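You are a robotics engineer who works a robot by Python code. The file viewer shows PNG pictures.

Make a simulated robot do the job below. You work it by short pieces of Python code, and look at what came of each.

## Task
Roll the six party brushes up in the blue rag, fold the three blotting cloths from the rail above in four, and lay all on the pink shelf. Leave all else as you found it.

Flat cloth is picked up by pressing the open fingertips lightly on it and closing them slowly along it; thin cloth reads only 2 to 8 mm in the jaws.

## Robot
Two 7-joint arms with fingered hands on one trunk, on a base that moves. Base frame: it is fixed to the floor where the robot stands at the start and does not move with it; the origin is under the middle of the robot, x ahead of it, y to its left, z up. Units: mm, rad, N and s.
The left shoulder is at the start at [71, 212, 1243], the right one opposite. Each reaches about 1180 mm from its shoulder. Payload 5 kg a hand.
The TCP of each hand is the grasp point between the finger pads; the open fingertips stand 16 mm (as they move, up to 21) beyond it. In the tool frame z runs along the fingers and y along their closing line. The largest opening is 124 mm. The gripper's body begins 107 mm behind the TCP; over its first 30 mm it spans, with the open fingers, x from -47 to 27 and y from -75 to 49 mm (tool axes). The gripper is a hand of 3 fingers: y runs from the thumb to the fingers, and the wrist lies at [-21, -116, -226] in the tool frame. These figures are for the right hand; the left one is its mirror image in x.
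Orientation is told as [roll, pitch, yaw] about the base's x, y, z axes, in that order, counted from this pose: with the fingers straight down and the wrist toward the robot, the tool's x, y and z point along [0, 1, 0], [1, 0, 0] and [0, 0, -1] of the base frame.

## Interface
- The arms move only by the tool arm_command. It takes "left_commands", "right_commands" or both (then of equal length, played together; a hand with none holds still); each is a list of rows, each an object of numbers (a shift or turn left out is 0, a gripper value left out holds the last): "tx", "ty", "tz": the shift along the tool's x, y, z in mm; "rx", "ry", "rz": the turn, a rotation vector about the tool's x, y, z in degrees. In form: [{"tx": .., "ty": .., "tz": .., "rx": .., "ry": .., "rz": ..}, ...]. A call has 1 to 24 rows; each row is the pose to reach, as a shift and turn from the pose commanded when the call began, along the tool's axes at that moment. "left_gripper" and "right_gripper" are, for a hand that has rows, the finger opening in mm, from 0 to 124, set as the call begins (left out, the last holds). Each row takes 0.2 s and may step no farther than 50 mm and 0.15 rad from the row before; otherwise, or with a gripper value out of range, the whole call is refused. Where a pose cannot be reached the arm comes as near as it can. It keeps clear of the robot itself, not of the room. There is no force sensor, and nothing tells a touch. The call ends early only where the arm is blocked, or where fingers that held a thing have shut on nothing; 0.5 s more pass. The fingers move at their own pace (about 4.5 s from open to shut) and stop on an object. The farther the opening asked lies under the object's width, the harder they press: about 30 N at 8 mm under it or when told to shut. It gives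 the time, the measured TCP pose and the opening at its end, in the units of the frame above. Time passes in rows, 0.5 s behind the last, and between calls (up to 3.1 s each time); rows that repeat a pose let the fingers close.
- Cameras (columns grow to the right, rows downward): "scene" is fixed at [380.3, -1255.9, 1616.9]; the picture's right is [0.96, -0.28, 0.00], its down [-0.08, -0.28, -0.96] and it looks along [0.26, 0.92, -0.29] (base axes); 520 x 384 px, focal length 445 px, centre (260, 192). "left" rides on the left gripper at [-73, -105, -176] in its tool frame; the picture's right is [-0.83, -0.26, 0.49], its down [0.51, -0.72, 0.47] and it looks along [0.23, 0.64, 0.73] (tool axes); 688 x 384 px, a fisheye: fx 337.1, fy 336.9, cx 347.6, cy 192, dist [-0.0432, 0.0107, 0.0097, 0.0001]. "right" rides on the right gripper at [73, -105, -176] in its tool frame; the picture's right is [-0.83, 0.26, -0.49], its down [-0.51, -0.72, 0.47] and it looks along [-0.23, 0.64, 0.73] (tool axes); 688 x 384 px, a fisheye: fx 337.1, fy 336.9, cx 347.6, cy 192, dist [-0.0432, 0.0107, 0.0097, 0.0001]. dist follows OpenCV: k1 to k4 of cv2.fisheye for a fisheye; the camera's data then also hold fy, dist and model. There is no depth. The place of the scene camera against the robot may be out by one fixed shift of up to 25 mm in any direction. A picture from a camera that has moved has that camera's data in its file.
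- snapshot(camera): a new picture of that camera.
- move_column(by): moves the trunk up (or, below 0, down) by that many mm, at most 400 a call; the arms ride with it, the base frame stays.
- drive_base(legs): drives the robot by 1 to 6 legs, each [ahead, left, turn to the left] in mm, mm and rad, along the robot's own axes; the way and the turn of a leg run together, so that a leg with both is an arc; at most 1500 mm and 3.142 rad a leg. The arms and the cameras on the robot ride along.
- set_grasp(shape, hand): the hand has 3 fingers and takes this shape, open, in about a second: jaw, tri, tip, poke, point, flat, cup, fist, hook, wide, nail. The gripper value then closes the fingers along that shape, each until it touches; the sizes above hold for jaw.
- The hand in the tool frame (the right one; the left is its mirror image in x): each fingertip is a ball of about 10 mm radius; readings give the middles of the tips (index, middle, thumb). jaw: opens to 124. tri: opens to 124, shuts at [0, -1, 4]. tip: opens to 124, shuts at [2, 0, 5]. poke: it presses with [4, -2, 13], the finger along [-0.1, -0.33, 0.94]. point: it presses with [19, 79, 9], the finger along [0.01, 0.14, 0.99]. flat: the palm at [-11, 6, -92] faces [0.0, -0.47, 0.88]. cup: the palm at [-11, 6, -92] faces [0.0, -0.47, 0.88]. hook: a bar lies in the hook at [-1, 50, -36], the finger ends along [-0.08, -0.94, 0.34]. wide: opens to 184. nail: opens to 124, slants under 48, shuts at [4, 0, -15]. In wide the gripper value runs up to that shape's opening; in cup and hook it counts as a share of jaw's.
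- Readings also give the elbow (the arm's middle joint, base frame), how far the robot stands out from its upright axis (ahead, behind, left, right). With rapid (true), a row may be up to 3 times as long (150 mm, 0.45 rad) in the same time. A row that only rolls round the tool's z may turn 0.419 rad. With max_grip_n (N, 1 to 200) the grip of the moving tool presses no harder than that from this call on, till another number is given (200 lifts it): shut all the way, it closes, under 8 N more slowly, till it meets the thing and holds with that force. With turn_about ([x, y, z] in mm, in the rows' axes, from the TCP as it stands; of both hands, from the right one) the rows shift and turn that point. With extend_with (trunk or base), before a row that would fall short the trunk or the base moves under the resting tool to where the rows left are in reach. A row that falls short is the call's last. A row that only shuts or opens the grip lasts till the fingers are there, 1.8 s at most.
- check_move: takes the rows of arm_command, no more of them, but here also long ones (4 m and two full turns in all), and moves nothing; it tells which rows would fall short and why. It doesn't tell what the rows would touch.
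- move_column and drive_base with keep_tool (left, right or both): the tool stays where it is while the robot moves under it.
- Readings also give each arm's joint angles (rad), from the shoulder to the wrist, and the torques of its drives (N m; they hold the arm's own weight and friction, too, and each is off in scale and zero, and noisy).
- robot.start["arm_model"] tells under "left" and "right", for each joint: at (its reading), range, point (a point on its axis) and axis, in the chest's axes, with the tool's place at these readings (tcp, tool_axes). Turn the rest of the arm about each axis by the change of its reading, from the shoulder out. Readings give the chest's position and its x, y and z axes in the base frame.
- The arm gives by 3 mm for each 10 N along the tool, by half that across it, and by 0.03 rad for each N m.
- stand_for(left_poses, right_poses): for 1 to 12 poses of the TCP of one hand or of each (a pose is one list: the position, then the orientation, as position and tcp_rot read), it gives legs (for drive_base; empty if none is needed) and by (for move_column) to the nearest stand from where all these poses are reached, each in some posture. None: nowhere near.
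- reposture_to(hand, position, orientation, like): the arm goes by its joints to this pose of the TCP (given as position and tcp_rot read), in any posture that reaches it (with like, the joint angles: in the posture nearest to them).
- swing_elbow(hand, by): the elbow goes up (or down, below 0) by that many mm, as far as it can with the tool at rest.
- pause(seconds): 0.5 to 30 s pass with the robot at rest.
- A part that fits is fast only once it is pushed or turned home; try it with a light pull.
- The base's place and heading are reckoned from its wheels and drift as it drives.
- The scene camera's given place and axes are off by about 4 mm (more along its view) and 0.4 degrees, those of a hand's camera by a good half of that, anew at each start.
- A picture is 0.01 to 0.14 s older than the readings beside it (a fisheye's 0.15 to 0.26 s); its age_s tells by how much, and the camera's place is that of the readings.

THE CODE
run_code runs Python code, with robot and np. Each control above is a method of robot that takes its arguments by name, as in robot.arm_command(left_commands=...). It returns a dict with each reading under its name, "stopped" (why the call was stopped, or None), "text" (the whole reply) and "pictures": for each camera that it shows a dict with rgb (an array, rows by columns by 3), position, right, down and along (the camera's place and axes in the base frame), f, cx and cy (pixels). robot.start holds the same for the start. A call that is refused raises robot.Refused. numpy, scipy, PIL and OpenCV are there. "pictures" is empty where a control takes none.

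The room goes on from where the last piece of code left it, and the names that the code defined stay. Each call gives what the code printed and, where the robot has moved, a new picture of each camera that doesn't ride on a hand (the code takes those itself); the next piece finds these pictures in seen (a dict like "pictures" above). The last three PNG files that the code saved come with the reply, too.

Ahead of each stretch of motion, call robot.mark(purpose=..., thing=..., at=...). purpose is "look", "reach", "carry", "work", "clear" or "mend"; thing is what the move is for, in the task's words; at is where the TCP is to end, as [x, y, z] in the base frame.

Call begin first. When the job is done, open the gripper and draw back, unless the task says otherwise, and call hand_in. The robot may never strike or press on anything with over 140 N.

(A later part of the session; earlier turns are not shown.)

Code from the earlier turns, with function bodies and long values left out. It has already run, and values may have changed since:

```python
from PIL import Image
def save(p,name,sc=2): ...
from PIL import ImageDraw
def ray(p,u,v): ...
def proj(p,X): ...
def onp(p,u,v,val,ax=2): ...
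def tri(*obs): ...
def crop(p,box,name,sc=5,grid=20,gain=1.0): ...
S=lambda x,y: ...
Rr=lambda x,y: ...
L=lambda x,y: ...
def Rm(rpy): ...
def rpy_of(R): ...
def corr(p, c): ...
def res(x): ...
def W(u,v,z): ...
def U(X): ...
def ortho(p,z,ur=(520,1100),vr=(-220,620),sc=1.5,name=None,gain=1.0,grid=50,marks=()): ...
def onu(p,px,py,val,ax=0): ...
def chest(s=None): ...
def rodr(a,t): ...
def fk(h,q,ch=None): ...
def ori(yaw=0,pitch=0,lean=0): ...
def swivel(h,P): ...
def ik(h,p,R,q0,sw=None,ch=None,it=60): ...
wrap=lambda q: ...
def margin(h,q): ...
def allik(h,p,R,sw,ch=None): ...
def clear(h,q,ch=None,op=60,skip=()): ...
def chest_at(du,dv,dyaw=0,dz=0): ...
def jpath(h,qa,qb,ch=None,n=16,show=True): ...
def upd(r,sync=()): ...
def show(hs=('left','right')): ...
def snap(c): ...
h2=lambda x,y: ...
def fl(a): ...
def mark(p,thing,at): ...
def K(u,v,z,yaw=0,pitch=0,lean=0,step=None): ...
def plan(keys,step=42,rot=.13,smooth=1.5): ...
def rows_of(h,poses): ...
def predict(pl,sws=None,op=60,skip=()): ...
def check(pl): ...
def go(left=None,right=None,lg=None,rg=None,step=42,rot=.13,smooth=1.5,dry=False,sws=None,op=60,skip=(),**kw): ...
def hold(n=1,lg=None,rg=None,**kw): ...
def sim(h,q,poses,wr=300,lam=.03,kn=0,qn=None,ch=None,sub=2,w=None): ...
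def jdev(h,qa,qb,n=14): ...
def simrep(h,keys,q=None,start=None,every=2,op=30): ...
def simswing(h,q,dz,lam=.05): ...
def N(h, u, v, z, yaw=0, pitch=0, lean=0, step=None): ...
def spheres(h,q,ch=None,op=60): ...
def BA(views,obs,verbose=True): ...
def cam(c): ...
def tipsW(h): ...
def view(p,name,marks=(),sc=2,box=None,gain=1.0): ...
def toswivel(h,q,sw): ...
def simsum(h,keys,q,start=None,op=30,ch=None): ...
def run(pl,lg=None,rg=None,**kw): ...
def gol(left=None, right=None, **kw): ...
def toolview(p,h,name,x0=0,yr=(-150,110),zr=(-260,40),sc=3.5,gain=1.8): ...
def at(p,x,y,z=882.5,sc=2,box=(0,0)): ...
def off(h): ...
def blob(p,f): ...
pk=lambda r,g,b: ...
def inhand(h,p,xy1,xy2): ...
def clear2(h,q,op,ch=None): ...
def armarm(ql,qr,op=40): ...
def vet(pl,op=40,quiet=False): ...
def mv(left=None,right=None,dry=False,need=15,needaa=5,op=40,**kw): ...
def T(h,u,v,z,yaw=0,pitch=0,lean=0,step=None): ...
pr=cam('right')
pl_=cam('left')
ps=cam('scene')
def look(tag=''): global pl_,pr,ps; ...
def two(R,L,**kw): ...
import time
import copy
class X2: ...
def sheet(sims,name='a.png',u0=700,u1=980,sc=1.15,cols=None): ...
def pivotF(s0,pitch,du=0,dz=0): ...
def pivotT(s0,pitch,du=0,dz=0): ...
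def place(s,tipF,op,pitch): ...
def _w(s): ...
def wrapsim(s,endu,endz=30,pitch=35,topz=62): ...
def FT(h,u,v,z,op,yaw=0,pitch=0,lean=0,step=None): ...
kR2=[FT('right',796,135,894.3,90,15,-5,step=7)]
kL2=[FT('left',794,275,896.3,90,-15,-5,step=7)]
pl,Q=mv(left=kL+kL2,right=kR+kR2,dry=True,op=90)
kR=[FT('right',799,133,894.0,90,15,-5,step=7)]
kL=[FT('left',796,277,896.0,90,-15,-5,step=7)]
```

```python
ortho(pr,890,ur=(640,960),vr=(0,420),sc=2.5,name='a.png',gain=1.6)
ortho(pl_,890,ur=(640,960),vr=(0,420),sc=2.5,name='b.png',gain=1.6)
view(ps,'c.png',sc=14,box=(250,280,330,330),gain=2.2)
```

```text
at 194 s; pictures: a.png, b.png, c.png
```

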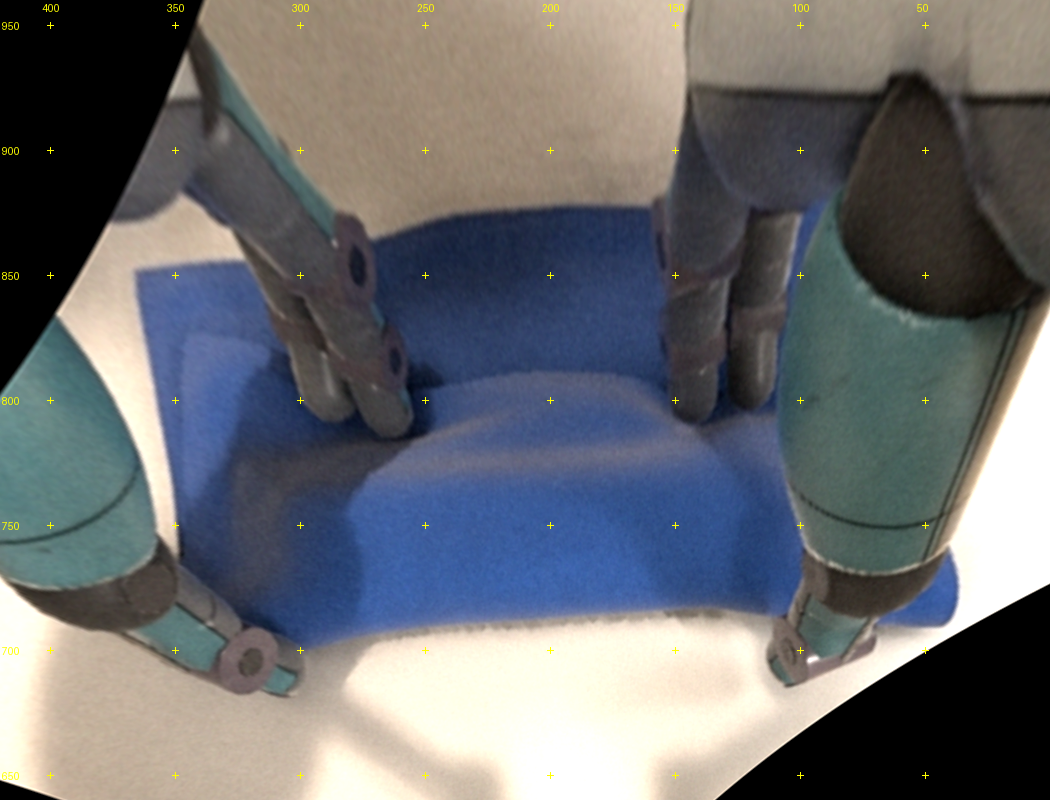

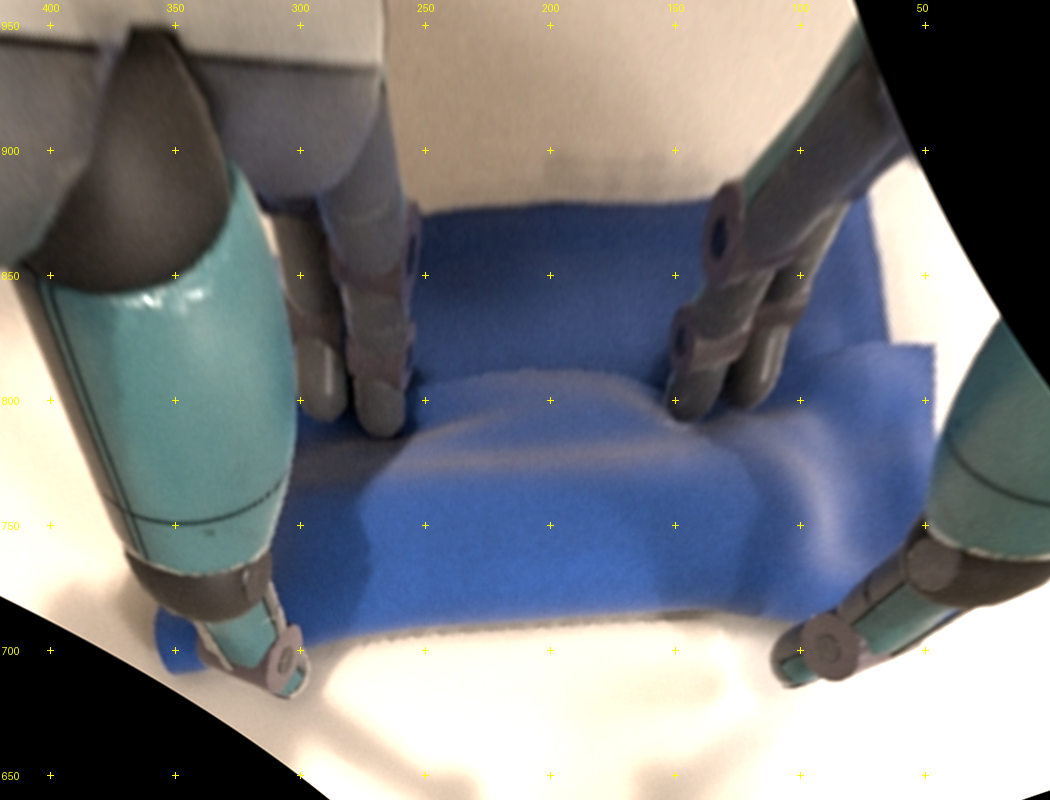

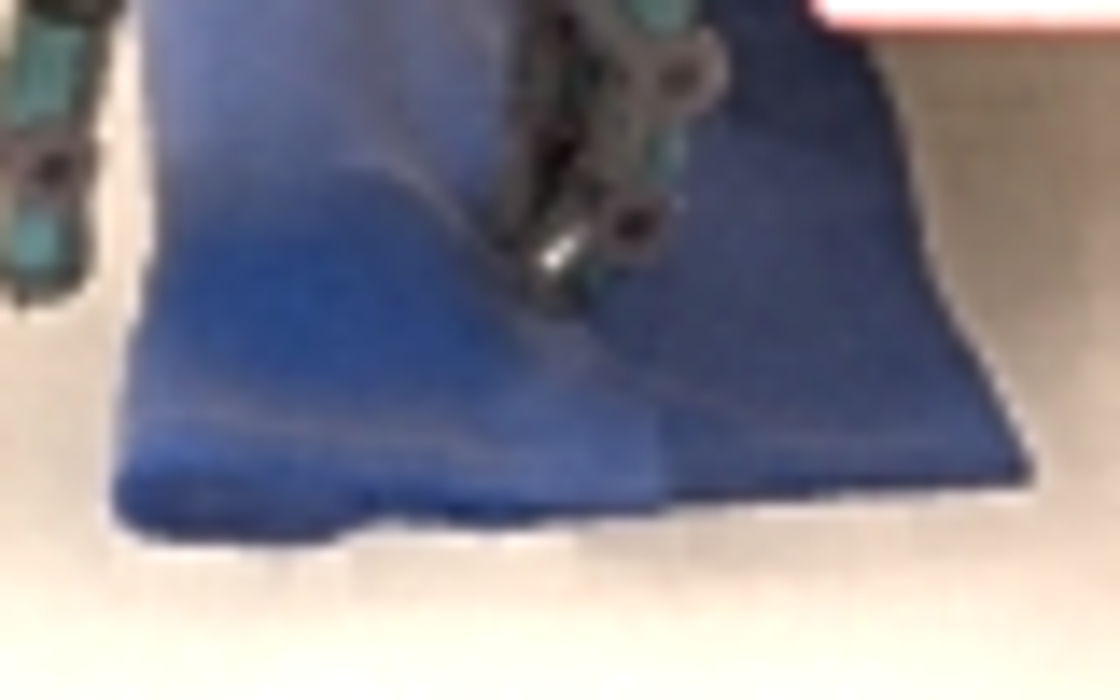

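```python
VAR=[dict(seed=0,mucc=1.,muct=.45,murod=.8),dict(seed=1,mucc=1.,muct=.45,murod=.8),dict(seed=3,mucc=.8,muct=.5,muf=1.2,murod=1.,murr=.6,n=16),dict(seed=2,mucc=.7,muct=.3,muf=1.0,murod=.5,murr=.5,n=23,mrod=12e-6)]
t0=time.time();cur=[]
for k in VAR:
    s=X2(**k).go((800,150,0),.4);s.op=90;p=place(s,(854,16.3),90,-5);s.pose=p+[0,30,0];s.setf();s.go(p,.2);s.go(s.pose+[-55,0,0],.6).shot('now');cur.append(s)
def gather(s,op=42,zf=20,pitch=3,thumbu=700):
    s=copy.deepcopy(s);th0=s.x[s.F].copy()-[0,s.fz];f0=s.x[s.F+2].copy()-[0,s.fz]
    s.go(place(s,(f0[0],zf),s.op,pitch),.2)
    th=s.x[s.F].copy();s.go(pivotT(s,pitch,thumbu-th[0],0),1.0,op=op,spd=60,fmax=12).shot('gather');return s
G=[gather(s) for s in cur]
out=[]
for g in G:
    s=copy.deepcopy(g);s.go(s.pose+[5,3,0],.2,op=56,spd=90).go(s.pose+[20,65,0],.4).go(s.pose,.3).shot('off A')
    s2=copy.deepcopy(g);s2.shots=s.shots;s2.go(pivotT(s2,30,-15,0),.5,op=36,fmax=12).shot('back');s2.go(s2.pose+[0,3,0],.2,op=52,spd=90).go(s2.pose+[-10,65,0],.4).go(s2.pose,.3).shot('off B');out.append(s2)
sheet(out,sc=1.2,u0=640,u1=910);print(time.time()-t0)
```

```text
28.415284633636475
at 194 s; pictures: a.png
```

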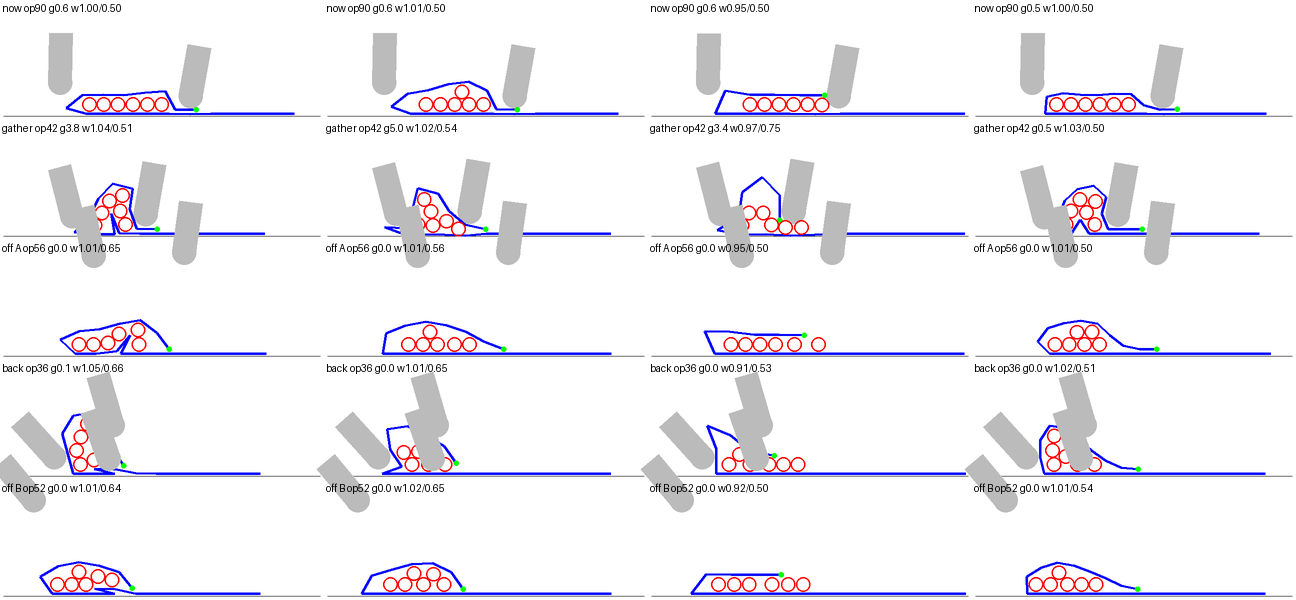

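```python
def spread(s,zt=17.5,d=55,rise=0,d2=0,op0=26,tu=None,zf=12.4):
    s=copy.deepcopy(s);s.shots=[];s.go(s.pose+[3,30,0],.2).go(s.pose,.1)
    far=s.x[s.n:s.F,0].max();tu=tu or max(s.x[s.n-1,0]-4,far+23);fu=tu+op0+19.5
    def pose(op,zt):
        L=op+19.5;a=-np.degrees(np.arcsin((zt-zf-1.5)/L));return place(s,(fu,zf),op,a)
    s.op=op0;s.pose=pose(op0,zt)+[0,25,0];s.setf();s.go(pose(op0,zt),.25).shot('land')
    s.go(lambda s,t:pose(s.op,zt),d/60,op=op0+d,spd=60).shot('spread')
    if d2: s.go(lambda s,t:pose(s.op,zt+rise*t),d2/60,op=op0+d+d2,spd=60).shot('rise')
    s.go(s.pose+[25,55,0],.4).go(s.pose,.3).shot('off');return s
t0=time.time()
A=[spread(s) for s in cur];Bv=[spread(s,d=48,rise=22,d2=22) for s in cur]
for a,b in zip(A,Bv): a.shots=a.shots+b.shots[2:]
sheet(A,sc=1.2,u0=640,u1=910);print(time.time()-t0)
```

```text
28.316563606262207
at 194 s; pictures: a.png
```

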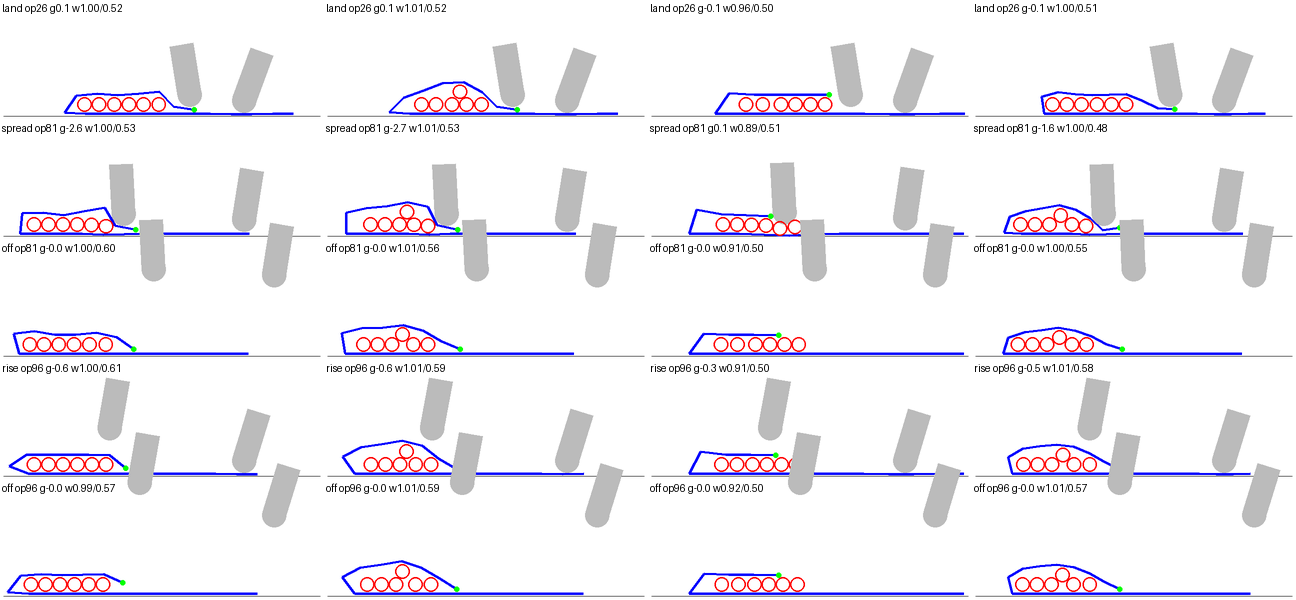

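```python
pics={k:v for k,v in globals().items() if isinstance(v,dict) and 'rgb' in v}
print(list(pics))
ks=[k for k in pics if pics[k]['rgb'].shape[1]==688]
I=Image.new('RGB',(4*400,((len(ks)+3)//4)*224));d=ImageDraw.Draw(I)
for i,k in enumerate(ks):
    I.paste(Image.fromarray(np.clip(pics[k]['rgb']*1.3,0,255).astype(np.uint8)).resize((400,224)),((i%4)*400,(i//4)*224));d.text(((i%4)*400+40,(i//4)*224+5),k,fill='yellow')
I.save('a.png')
```

```text
['p0_scene', 'p0_left', 'p0_right', 'p1_left', 'p1_right', 'Q1l', 'Q1r', 'p2_right', 'ps', 'Q2r', 'p3', 'p4', 'p5', 'p6', 'p7', 'p8', 'pl_', 'p9', 'pL', 'pR', 'pL2', 'p2', 'p_b', 'pr', 'p_']
at 194 s; pictures: a.png
```

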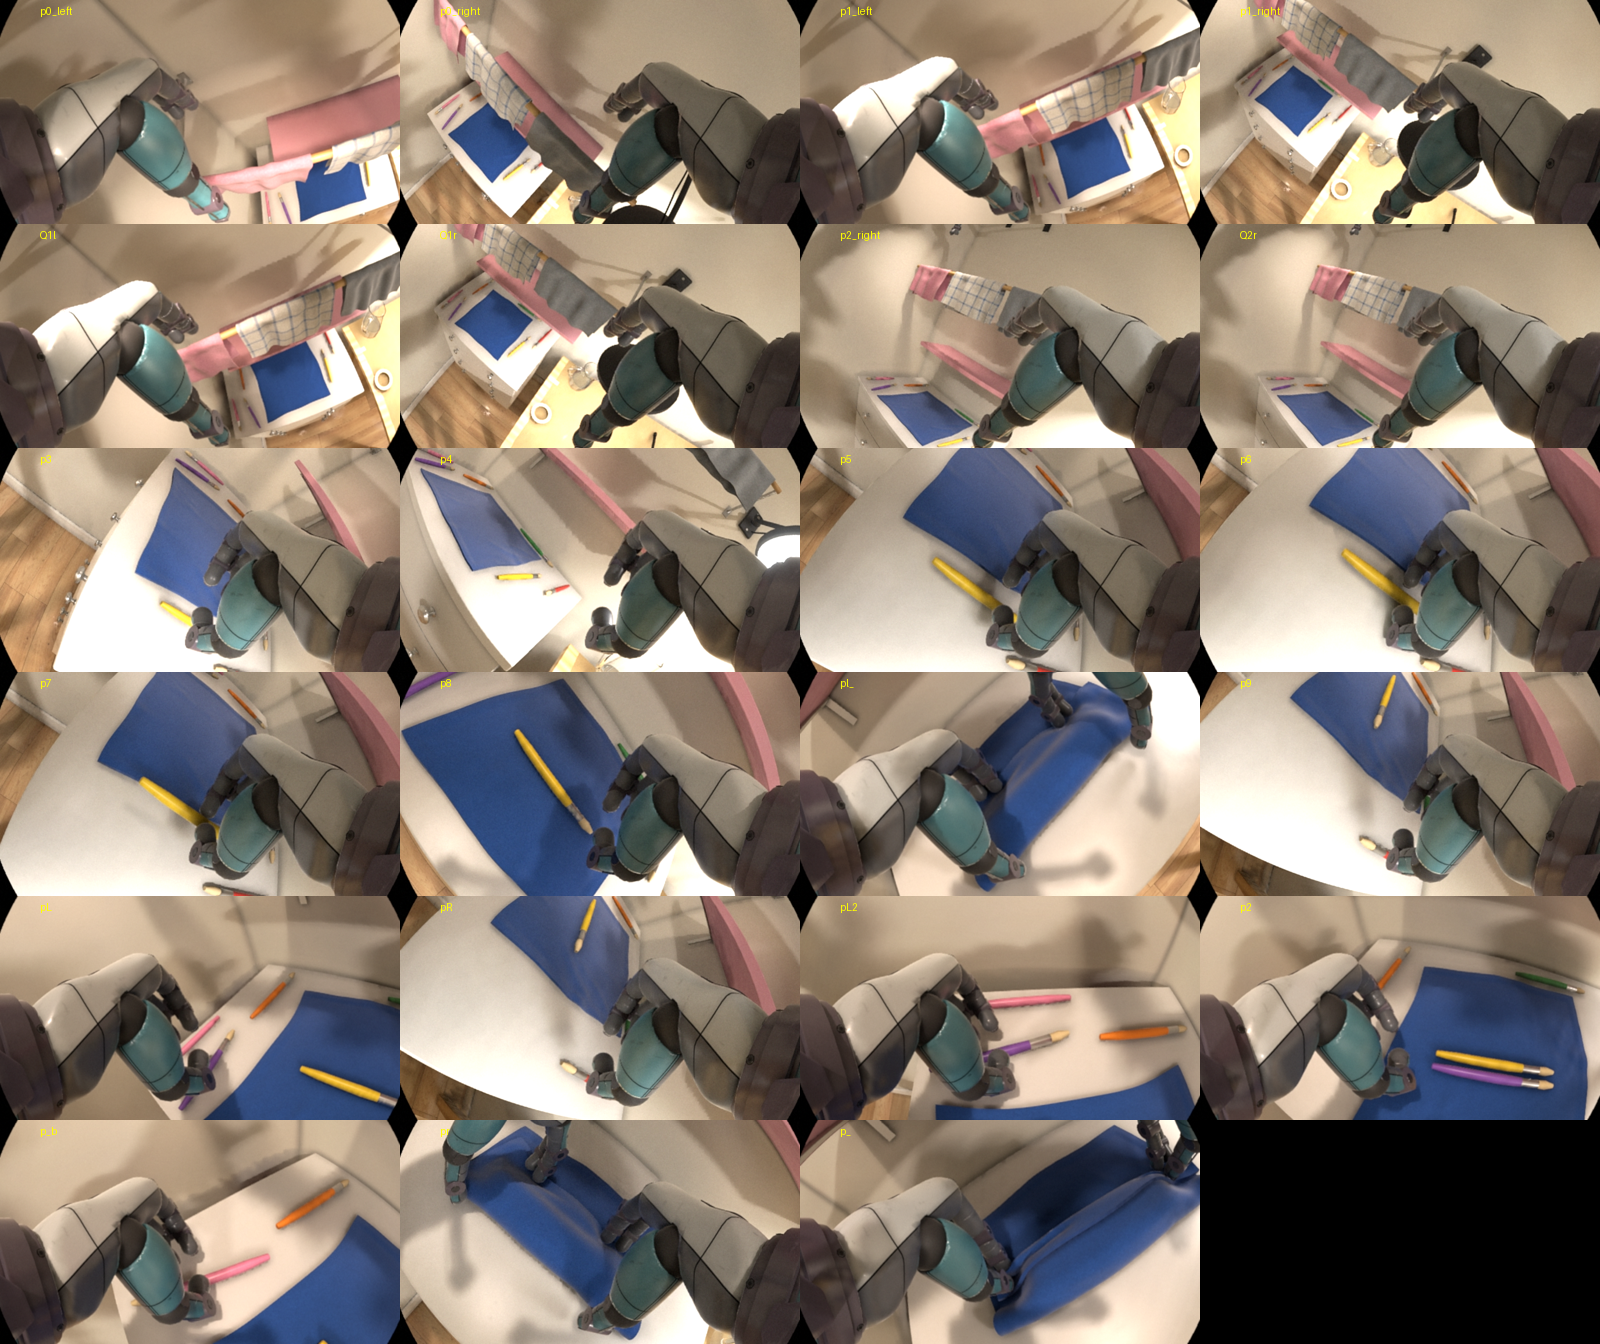

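```python
def go2(s,tgt,T,node=2,dt=2e-4,glue=True):
    """drag one cloth node (spring) along a straight line, fingers parked"""
    p0=s.x[node].copy() if not hasattr(s,'gp') or s.gp is None else s.gp.copy();NS=int(T/dt)
    def pose(s_,t):
        if glue:
            s.gp=p0+(np.array(tgt,float)-p0)*t;s.v[node]=(s.gp-s.x[node])/dt*.2
        return np.array([800,400.,0])
    s.pose=np.array([800,400.,0]);s.setf();s.go(pose,T)
    if not glue: s.gp=None
    return s
def fresh(seed=1,n=19,rr=6.3,**k):
    s=X2(n=n,seed=seed,rr=rr,**k);rc=1.85
    pts=np.array([(884,rc),(719,rc)]+[(719-10*np.sin(a),rc+10-10*np.cos(a)) for a in np.linspace(0,np.pi,8)[1:]]+[(750,rc+29),(778,rc+19),(797,rc+6),(812,rc+4)],float)
    cs=np.r_[0,np.cumsum(np.linalg.norm(np.diff(pts,axis=0),axis=1))];t=np.linspace(0,cs[-1],n)
    s.x[:n]=np.c_[np.interp(t,cs,pts[:,0]),np.interp(t,cs,pts[:,1])];s.l0[:]=cs[-1]/(n-1)*.99
    ru=722+np.array([0,1,2,3,4,1.5+seed%2])*(2*rr+.2);s.x[n:n+6]=np.c_[ru,2*rc+rr+np.array([0,0,0,0,0,1.74*rr])];s.gp=None;s.Ltot=cs[-1]
    return go2(s,None,.4,glue=False)
VAR=[dict(seed=0,mucc=1.,muct=.45,murod=.8),dict(seed=1,mucc=1.,muct=.6,murod=1.,murr=.7,mrod=15e-6),dict(seed=3,mucc=.8,muct=.5,muf=1.2,murod=1.,murr=.6,n=17),dict(seed=2,mucc=.7,muct=.3,muf=1.0,murod=.5,murr=.5,n=21,mrod=12e-6)]
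t0=time.time();cur=[fresh(**k) for k in VAR];print(cur[0].Ltot)
def sheet(sims,name='a.png',u0=700,u1=980,sc=1.15,H=100):
    cols=len(sims);w=int((u1-u0)*sc);h=int(H*sc);rows=max(len(s.shots) for s in sims)
    I=Image.new('RGB',(w*cols,h*rows),'white')
    for j,s in enumerate(sims):
        for i,(x,t) in enumerate(s.shots):
            J=Image.new('RGB',(w*2,h*2),'white');d=ImageDraw.Draw(J);f=lambda p:((p[0]-u0)*sc*2,(h-4-p[1]*sc)*2)
            for k in(s.F,s.F+2):
                b=x[k]+(x[k+1]-x[k])*.7
                d.line([f(x[k]),f(b)],fill='#bbb',width=int(40*sc));c=f(x[k]);d.ellipse([c[0]-20*sc,c[1]-20*sc,c[0]+20*sc,c[1]+20*sc],fill='#bbb')
            d.line([f((u0+3,0)),f((u1-3,0))],fill='black');d.line([f(p) for p in x[:s.n]],fill='blue',width=5)
            for u in range((u0//50+1)*50,u1,50): d.line([f((u,0)),f((u,-3))],fill='black',width=3 if u%100 else 7)
            c=f(x[s.n-1]);d.ellipse([c[0]-5,c[1]-5,c[0]+5,c[1]+5],fill='lime')
            for p in x[s.n:s.F]:
                c=f(p);r=s.rr*sc*2;d.ellipse([c[0]-r,c[1]-r,c[0]+r,c[1]+r],outline='red',width=3)
            J=J.resize((w,h),Image.LANCZOS);ImageDraw.Draw(J).text((2,2),t,fill='black');I.paste(J,(j*w,i*h))
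    I.save(name)
out=[]
for c in cur:
    s=copy.deepcopy(c).shot('start')
    for p in [(815,60),(775,92),(760,115),(750,135)]: go2(s,p,.45).shot(str(p))
    out.append(s)
sheet(out,sc=1.2,u0=640,u1=910,H=150);print(time.time()-t0)
```

```text
296.3195678485233
12.020874977111816
at 194 s; pictures: a.png
```

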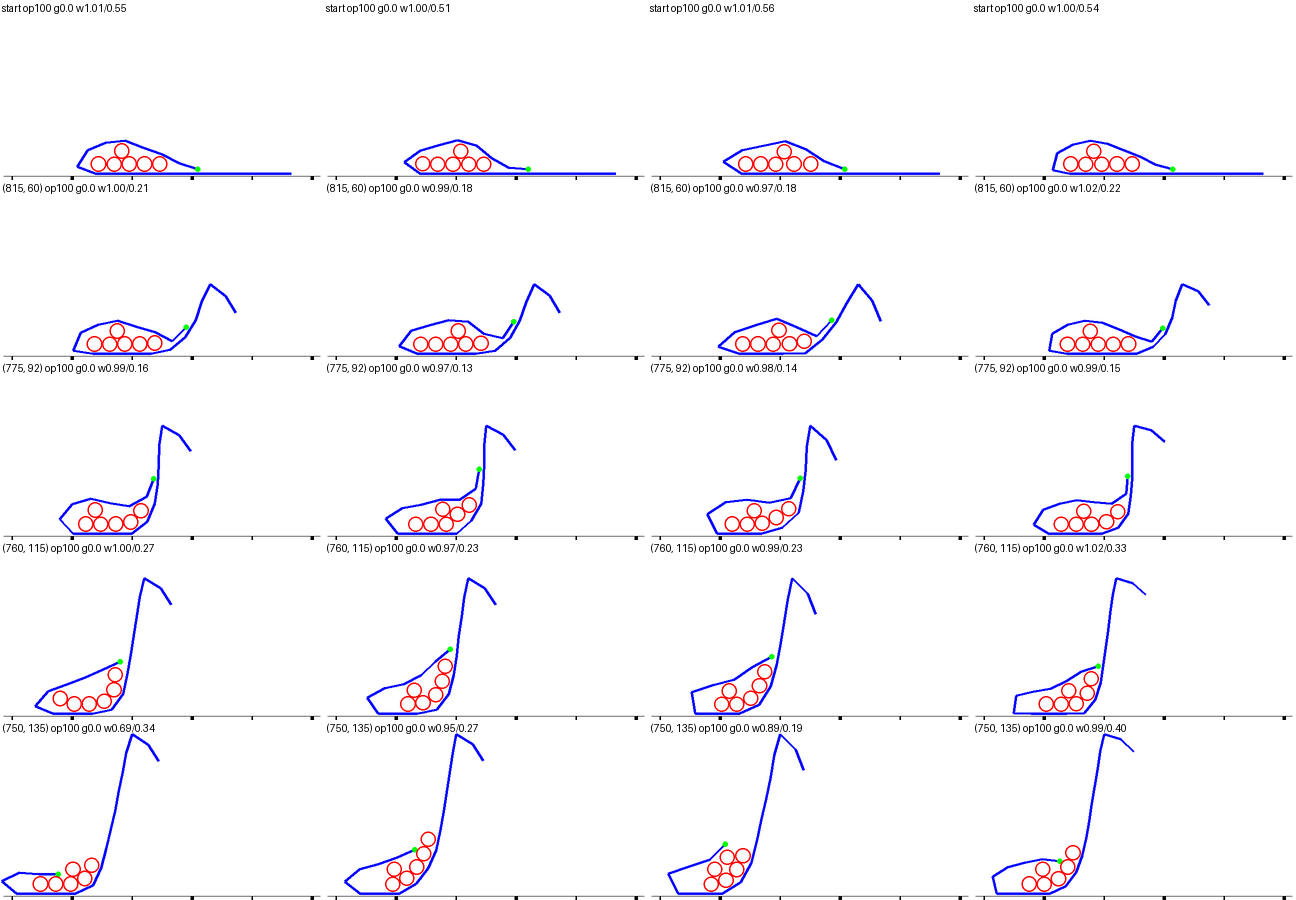

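```python
def spread(s,zt=16.5,d=55,op0=26,zf=9.5,tu=None,pre=None):
    s=copy.deepcopy(s);s.shots=[]
    far=s.x[s.n:s.F,0].max();tu=tu or max(s.x[s.n-1,0]-8,far+23);fu=tu+op0+19.5
    def pose(op,zt):
        L=op+19.5;a=-np.degrees(np.arcsin((zt-zf-1.5)/L));return place(s,(fu,zf),op,a)
    s.op=op0;s.pose=pose(op0,zt)+[0,25,0];s.setf();s.go(pose(op0,zt),.25).shot('land')
    s.go(lambda s,t:pose(s.op,zt),d*.6/60,op=op0+d*.6,spd=60).shot('spread');s.go(lambda s,t:pose(s.op,zt),d*.4/60,op=op0+d,spd=60).shot('spread')
    s.go(s.pose+[25,55,0],.4).go(s.pose,.3).shot('off');return s
VAR=[dict(seed=0,mucc=1.,muct=.6,murod=.8),dict(seed=1,mucc=1.,muct=.9,murod=1.,murr=.7,mrod=15e-6),dict(seed=3,mucc=.8,muct=.7,muf=1.2,murod=.8,murr=.6,n=17),dict(seed=2,mucc=.6,muct=.5,muf=1.0,murod=.6,murr=.5,n=21,mrod=12e-6)]
t0=time.time();cur=[fresh(**k) for k in VAR]
A=[spread(s,zt=15.5,d=60) for s in cur];Bv=[spread(s,zt=13.,d=60,zf=8.) for s in cur]
for a,b in zip(A,Bv): a.shots=a.shots+b.shots[1:]
sheet(A,sc=1.25,u0=650,u1=900,H=75);print(time.time()-t0)
```

```text
23.08298921585083
at 194 s; pictures: a.png
```

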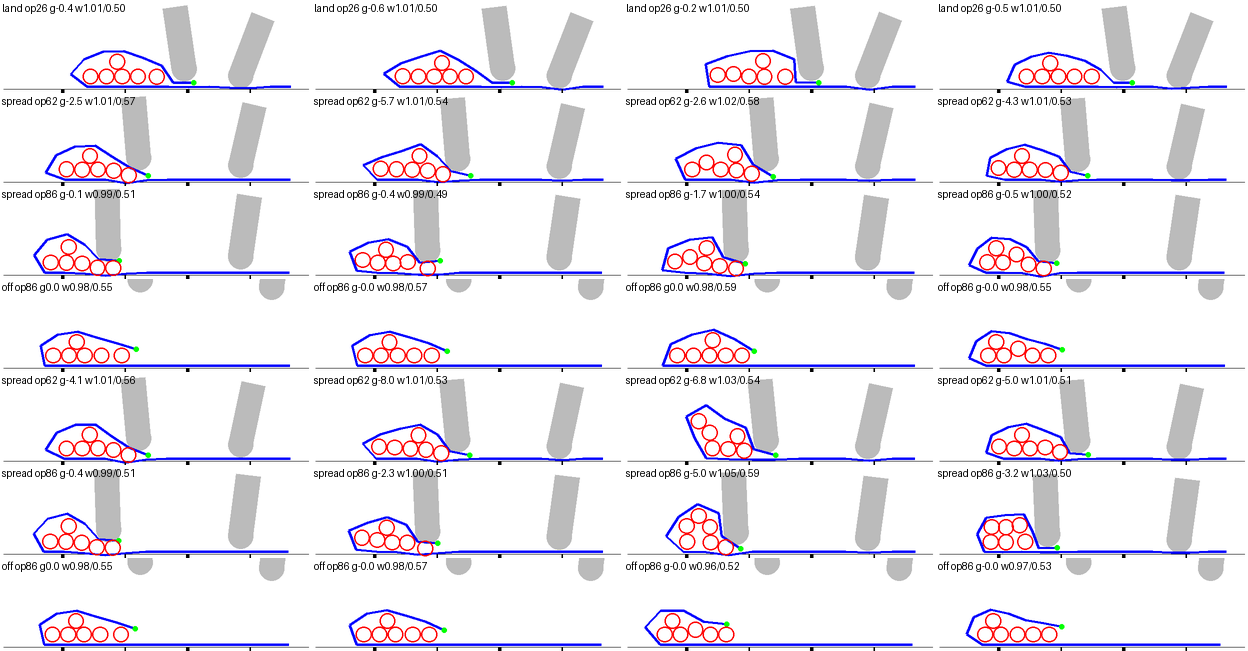

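```python
from scipy.optimize import brentq
def SP(h,fu,fv,zf,zt,op,yaw,lean,step=None):
    m=1 if h=='right' else -1;f=np.array([-16*m,op/2+9.5,5.3]);t=np.array([0,-op/2-10.3,3.1])
    p=brentq(lambda p:(ori(yaw,p,lean)@(t-f))[2]-(zt-zf),-40,40);R=ori(yaw,p,lean)
    return (W(fu,fv,zf)-R@f,R,step)
def tipsK(h,k,op):
    m=1 if h=='right' else -1
    return U(k[0]+np.array([[8.5*m,op/2+9.3,5.3],[-16*m,op/2+9.5,5.3],[0,-op/2-10.3,3.1]])@k[1].T).round(1)
kR=[FT('right',806,133,930,84,15,-5,step=10),SP('right',848,131,926,931,26,12,-10,step=8)]
kL=[FT('left',803,277,932,84,-15,-5,step=10),SP('left',843,280,928,933,26,-12,10,step=8)]
dR=[SP('right',848,131,888.5,893.5,26,12,-10,step=8)];dL=[SP('left',843,280,890.5,895.5,26,-12,10,step=8)]
eR=[SP('right',848,131,888.5,893.5,84,12,-10,step=4)];eL=[SP('left',843,280,890.5,895.5,84,-12,10,step=4)]
print(tipsK('right',dR[0],26),tipsK('left',dL[0],26),tipsK('right',eR[0],84),tipsK('left',eL[0],84))
pl,Q=mv(left=kL,right=kR,dry=True,op=50)
pl,Q=mv(left=kL+dL+eL,right=kR+dR+eR,dry=True,op=50);print(Q['left'][-1].round(2),Q['right'][-1].round(2))
```

```text
[[842.8 154.6 892.8]
 [848.  131.  888.5]
 [800.  136.5 893.5]] [[837.8 256.4 894.8]
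 [843.  280.  890.5]
 [795.  274.5 895.5]] [[842.8 154.6 892.8]
 [848.  131.  888.5]
 [743.3 124.5 893.5]] [[837.8 256.4 894.8]
 [843.  280.  890.5]
 [738.3 286.5 895.5]]
 vet 14 rows {'left': ((34, 'body', 'shelf', 12), 'marg', (0.37, 6), 'sw', 16, 'err', 0), 'right': ((33, 'body', 'shelf', 13), 'marg', (0.52, 6), 'sw', 57, 'err', 0)} arms (13, 'cam', 'cam', 1)
 check: every row is in reach
left fingertips at the last pose, as now bent (base frame): [[904.0, -16.0, 932.0], [916.0, 4.0, 927.0], [812.0, 45.0, 932.0]]
right fingertips at the last pose, as now bent (base frame): [[884.0, -105.0, 931.0], [881.0, -128.0, 926.0], [773.0, -103.0, 931.0]]
 vet 26 rows {'left': ((35, 'body', 'shelf', 12), 'marg', (0.37, 6), 'sw', 17, 'err', 0), 'right': ((34, 'body', 'shelf', 12), 'marg', (0.52, 6), 'sw', 58, 'err', 0)} arms (13, 'cam', 'cam', 1)
 check: every row is in reach
left fingertips at the last pose, as now bent (base frame): [[878.0, -2.0, 894.0], [891.0, 18.0, 890.0], [786.0, 59.0, 894.0]]
right fingertips at the last pose, as now bent (base frame): [[855.0, -102.0, 894.0], [852.0, -125.0, 888.0], [744.0, -100.0, 893.0]]
[ 1.22  0.22 -0.18  1.37  0.6  -1.48 -0.1 ] [ 1.5   0.38 -1.03  1.47  0.65 -1.26  0.92]
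at 194 s; pictures: scene
```

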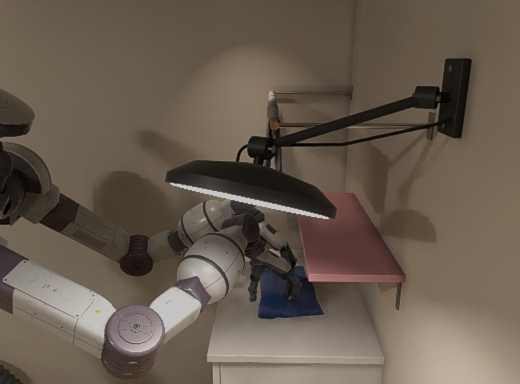

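```python
mark('reach','blue rag',U(dR[-1][0]))
mv(left=kL,right=kR,op=50,lg=26,rg=26)
show();print(tipsW('left').round(1),tipsW('right').round(1));look()
ortho(pr,886,ur=(660,920),vr=(20,400),sc=3,name='a.png',gain=1.7)
ortho(pl_,886,ur=(660,920),vr=(20,400),sc=3,name='b.png',gain=1.7)
```

```text
vet 14 rows {'left': ((34, 'body', 'shelf', 12), 'marg', (0.37, 6), 'sw', 16, 'err', 0), 'right': ((33, 'body', 'shelf', 13), 'marg', (0.52, 6), 'sw', 57, 'err', 0)} arms (13, 'cam', 'cam', 1)
left tcp [817.4 271.1 935.9] ypl [-11.8  -0.5  10.4] w 24.2 q [ 1.33  0.23 -0.25  1.29  0.64 -1.48 -0.07] sw 19 elb [318. 350. 966.] (33, 'body', 'shelf')
right tcp [823.7 140.6 933.4] ypl [ 11.9   0.1 -10. ] w 26.9 q [ 1.57  0.35 -1.01  1.39  0.69 -1.27  0.87] sw 57 elb [ 469. -292. 1053.] (34, 'body', 'shelf')
t 197.6 stopped None base [-78.3, -7.9, -0.133] chest [-25.8, -17.5, 1253.2] [-438.0, 126.0]
[[837.4 258.2 932.4]
 [843.  281.5 927.4]
 [793.9 276.6 931.9]] [[844.4 155.1 929.9]
 [849.3 130.6 925.6]
 [800.1 136.1 931.6]]
at 198 s; pictures: scene, c.png, a.png, b.png
```

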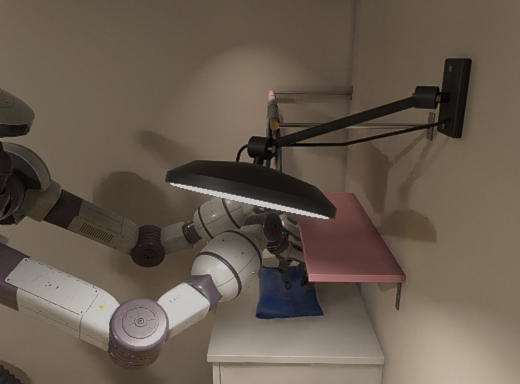

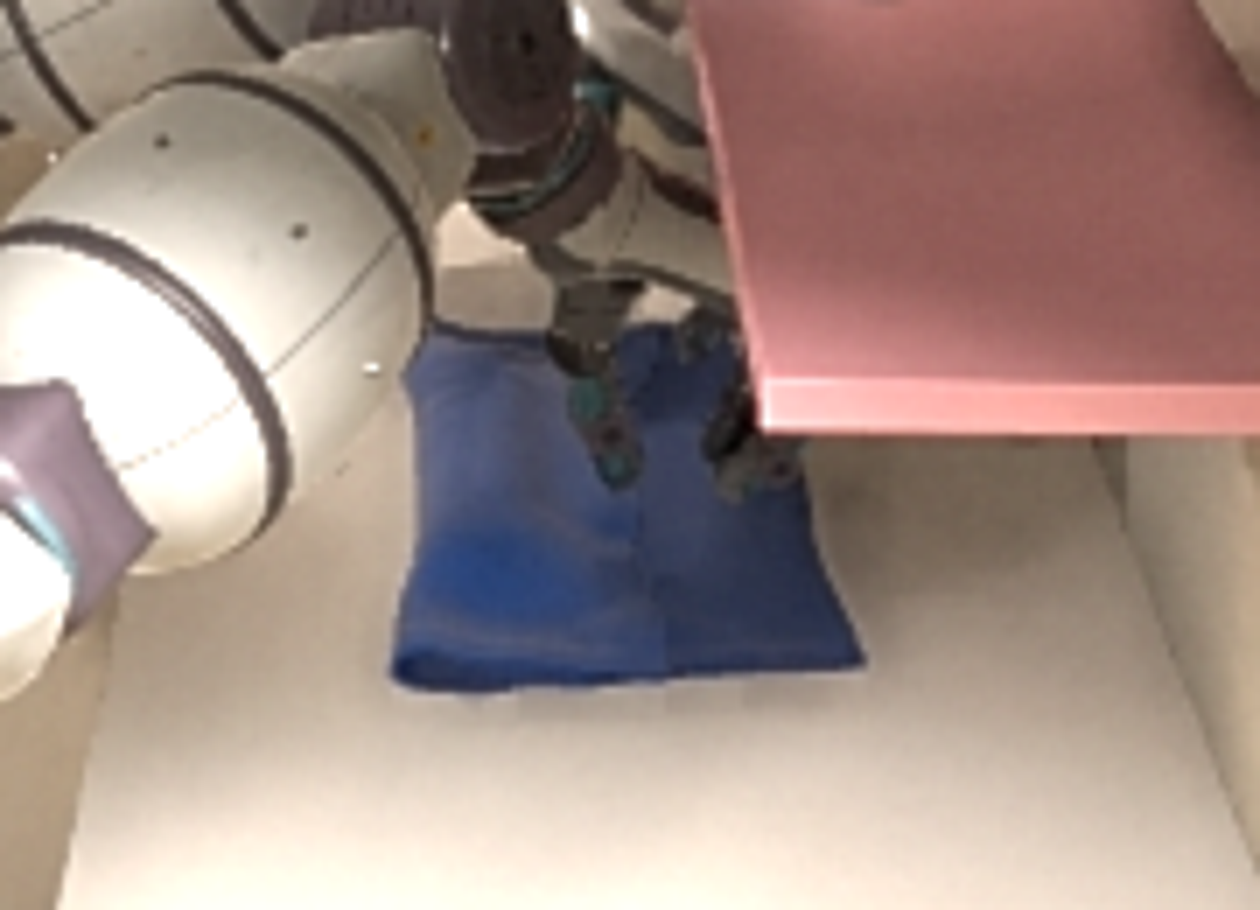

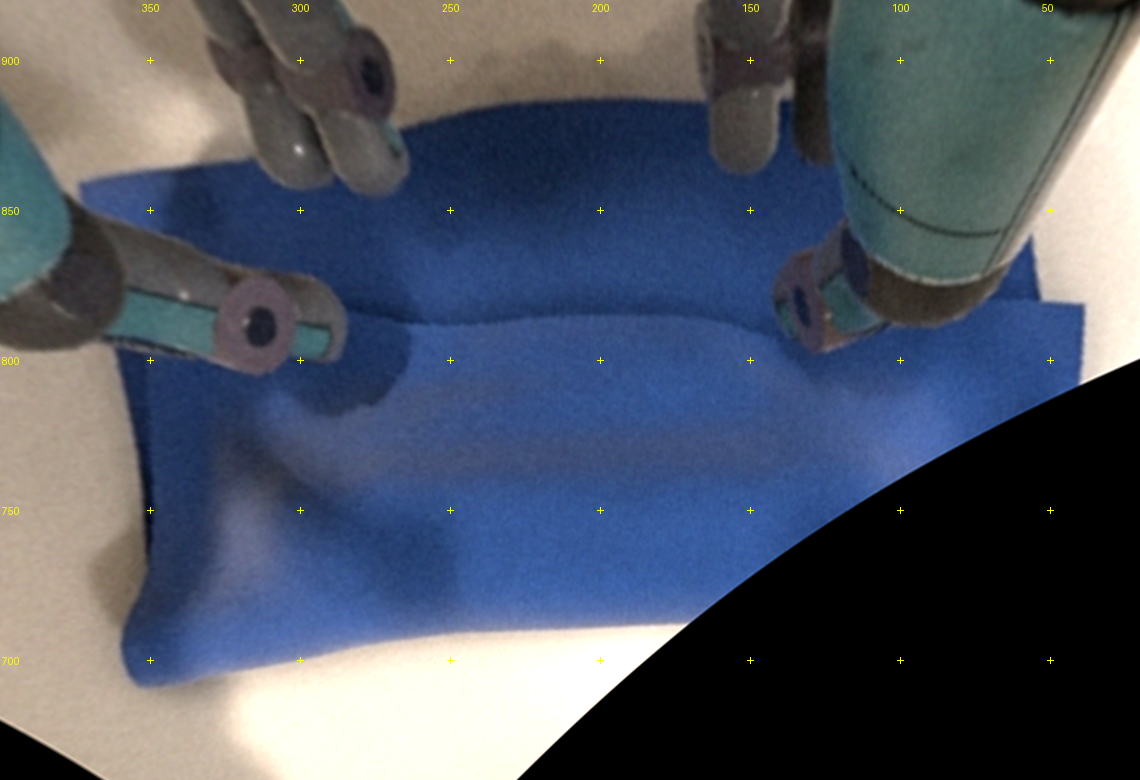

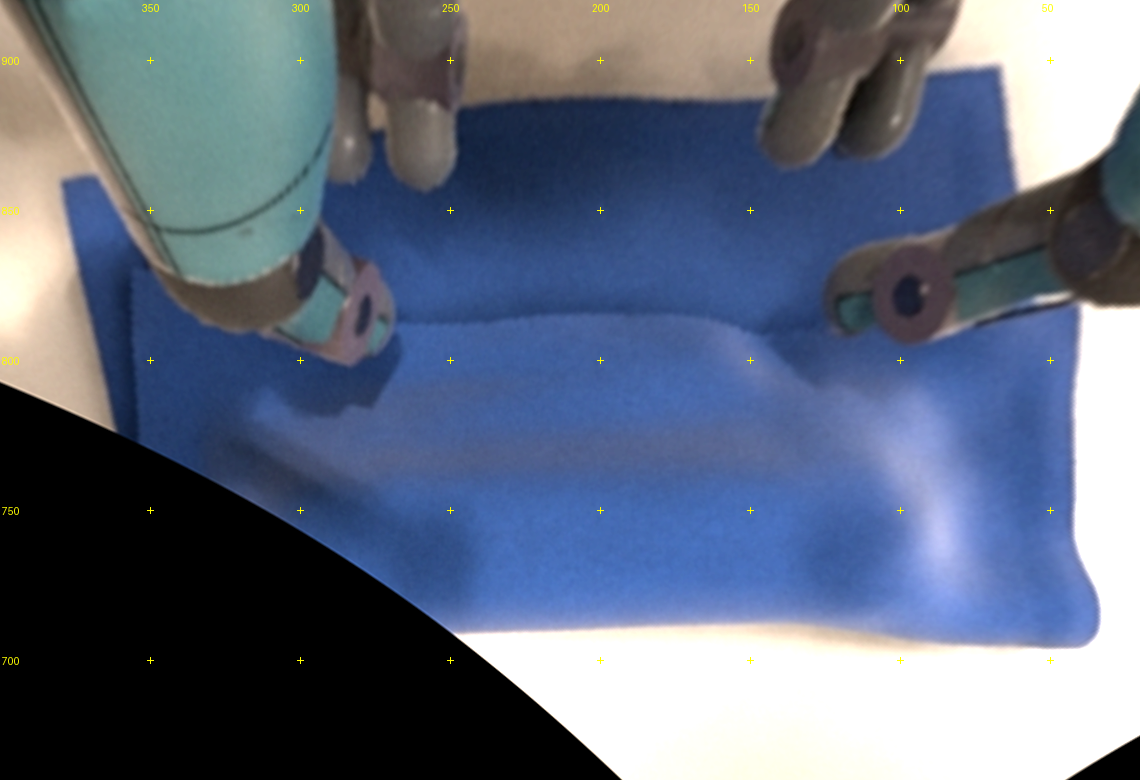

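```python
dR=[SP('right',850,131,888.5,893.5,26,12,-10,step=9)];dL=[SP('left',853,280,890.5,895.5,26,-12,10,step=9)]
mv(left=dL,right=dR,op=30,lg=26,rg=26)
print(tipsW('left').round(1),tipsW('right').round(1))
eR=[SP('right',850,131,888.5,893.5,76,12,-10,step=2.8)];eL=[SP('left',853,280,890.5,895.5,76,-12,10,step=2.8)]
mark('work','blue rag',U(eR[-1][0]))
mv(left=eL,right=eR,op=76,lg=76,rg=76,smooth=.5)
show();print(tipsW('left').round(1),tipsW('right').round(1));look()
```

```text
vet 6 rows {'left': ((36, 'body', 'shelf', 0), 'marg', (0.54, 6), 'sw', 19, 'err', 0), 'right': ((36, 'body', 'shelf', 0), 'marg', (0.73, 6), 'sw', 58, 'err', 0)} arms (36, 'cam', 'cam', 0)
[[846.8 257.8 895.7]
 [851.  281.2 891.4]
 [803.2 275.2 895.4]] [[846.  155.4 893.7]
 [850.6 131.1 889.8]
 [801.7 136.3 895.4]]
 vet 10 rows {'left': ((51, 'flange', 'shelf', 0), 'marg', (0.57, 6), 'sw', 20, 'err', 0), 'right': ((40, 'wrist', 'shelf', 0), 'marg', (0.75, 2), 'sw', 58, 'err', 0)} arms (37, 'cam', 'cam', 0)
left tcp [802.4 276.4 898.6] ypl [-11.8  -0.6  10.3] w 67.1 q [ 1.26  0.25 -0.24  1.32  0.65 -1.44 -0.08] sw 20 elb [297. 353. 943.] (63, 'knuckle', 'table')
right tcp [801.  135.2 896.9] ypl [ 11.8  -0.  -10. ] w 73.7 q [ 1.51  0.38 -1.03  1.45  0.65 -1.26  0.91] sw 58 elb [ 456. -307. 1031.] (61, 'wrist', 'shelf')
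t 201.8 stopped None base [-78.3, -7.9, -0.133] chest [-26.0, -17.4, 1252.8] [-438.0, 126.0]
[[841.9 258.9 894.6]
 [847.9 281.2 890.5]
 [759.2 282.9 896.5]] [[845.6 154.6 893.8]
 [851.3 131.2 889.7]
 [754.4 125.4 894.1]]
at 202 s; pictures: scene, a.png, b.png, c.png
```

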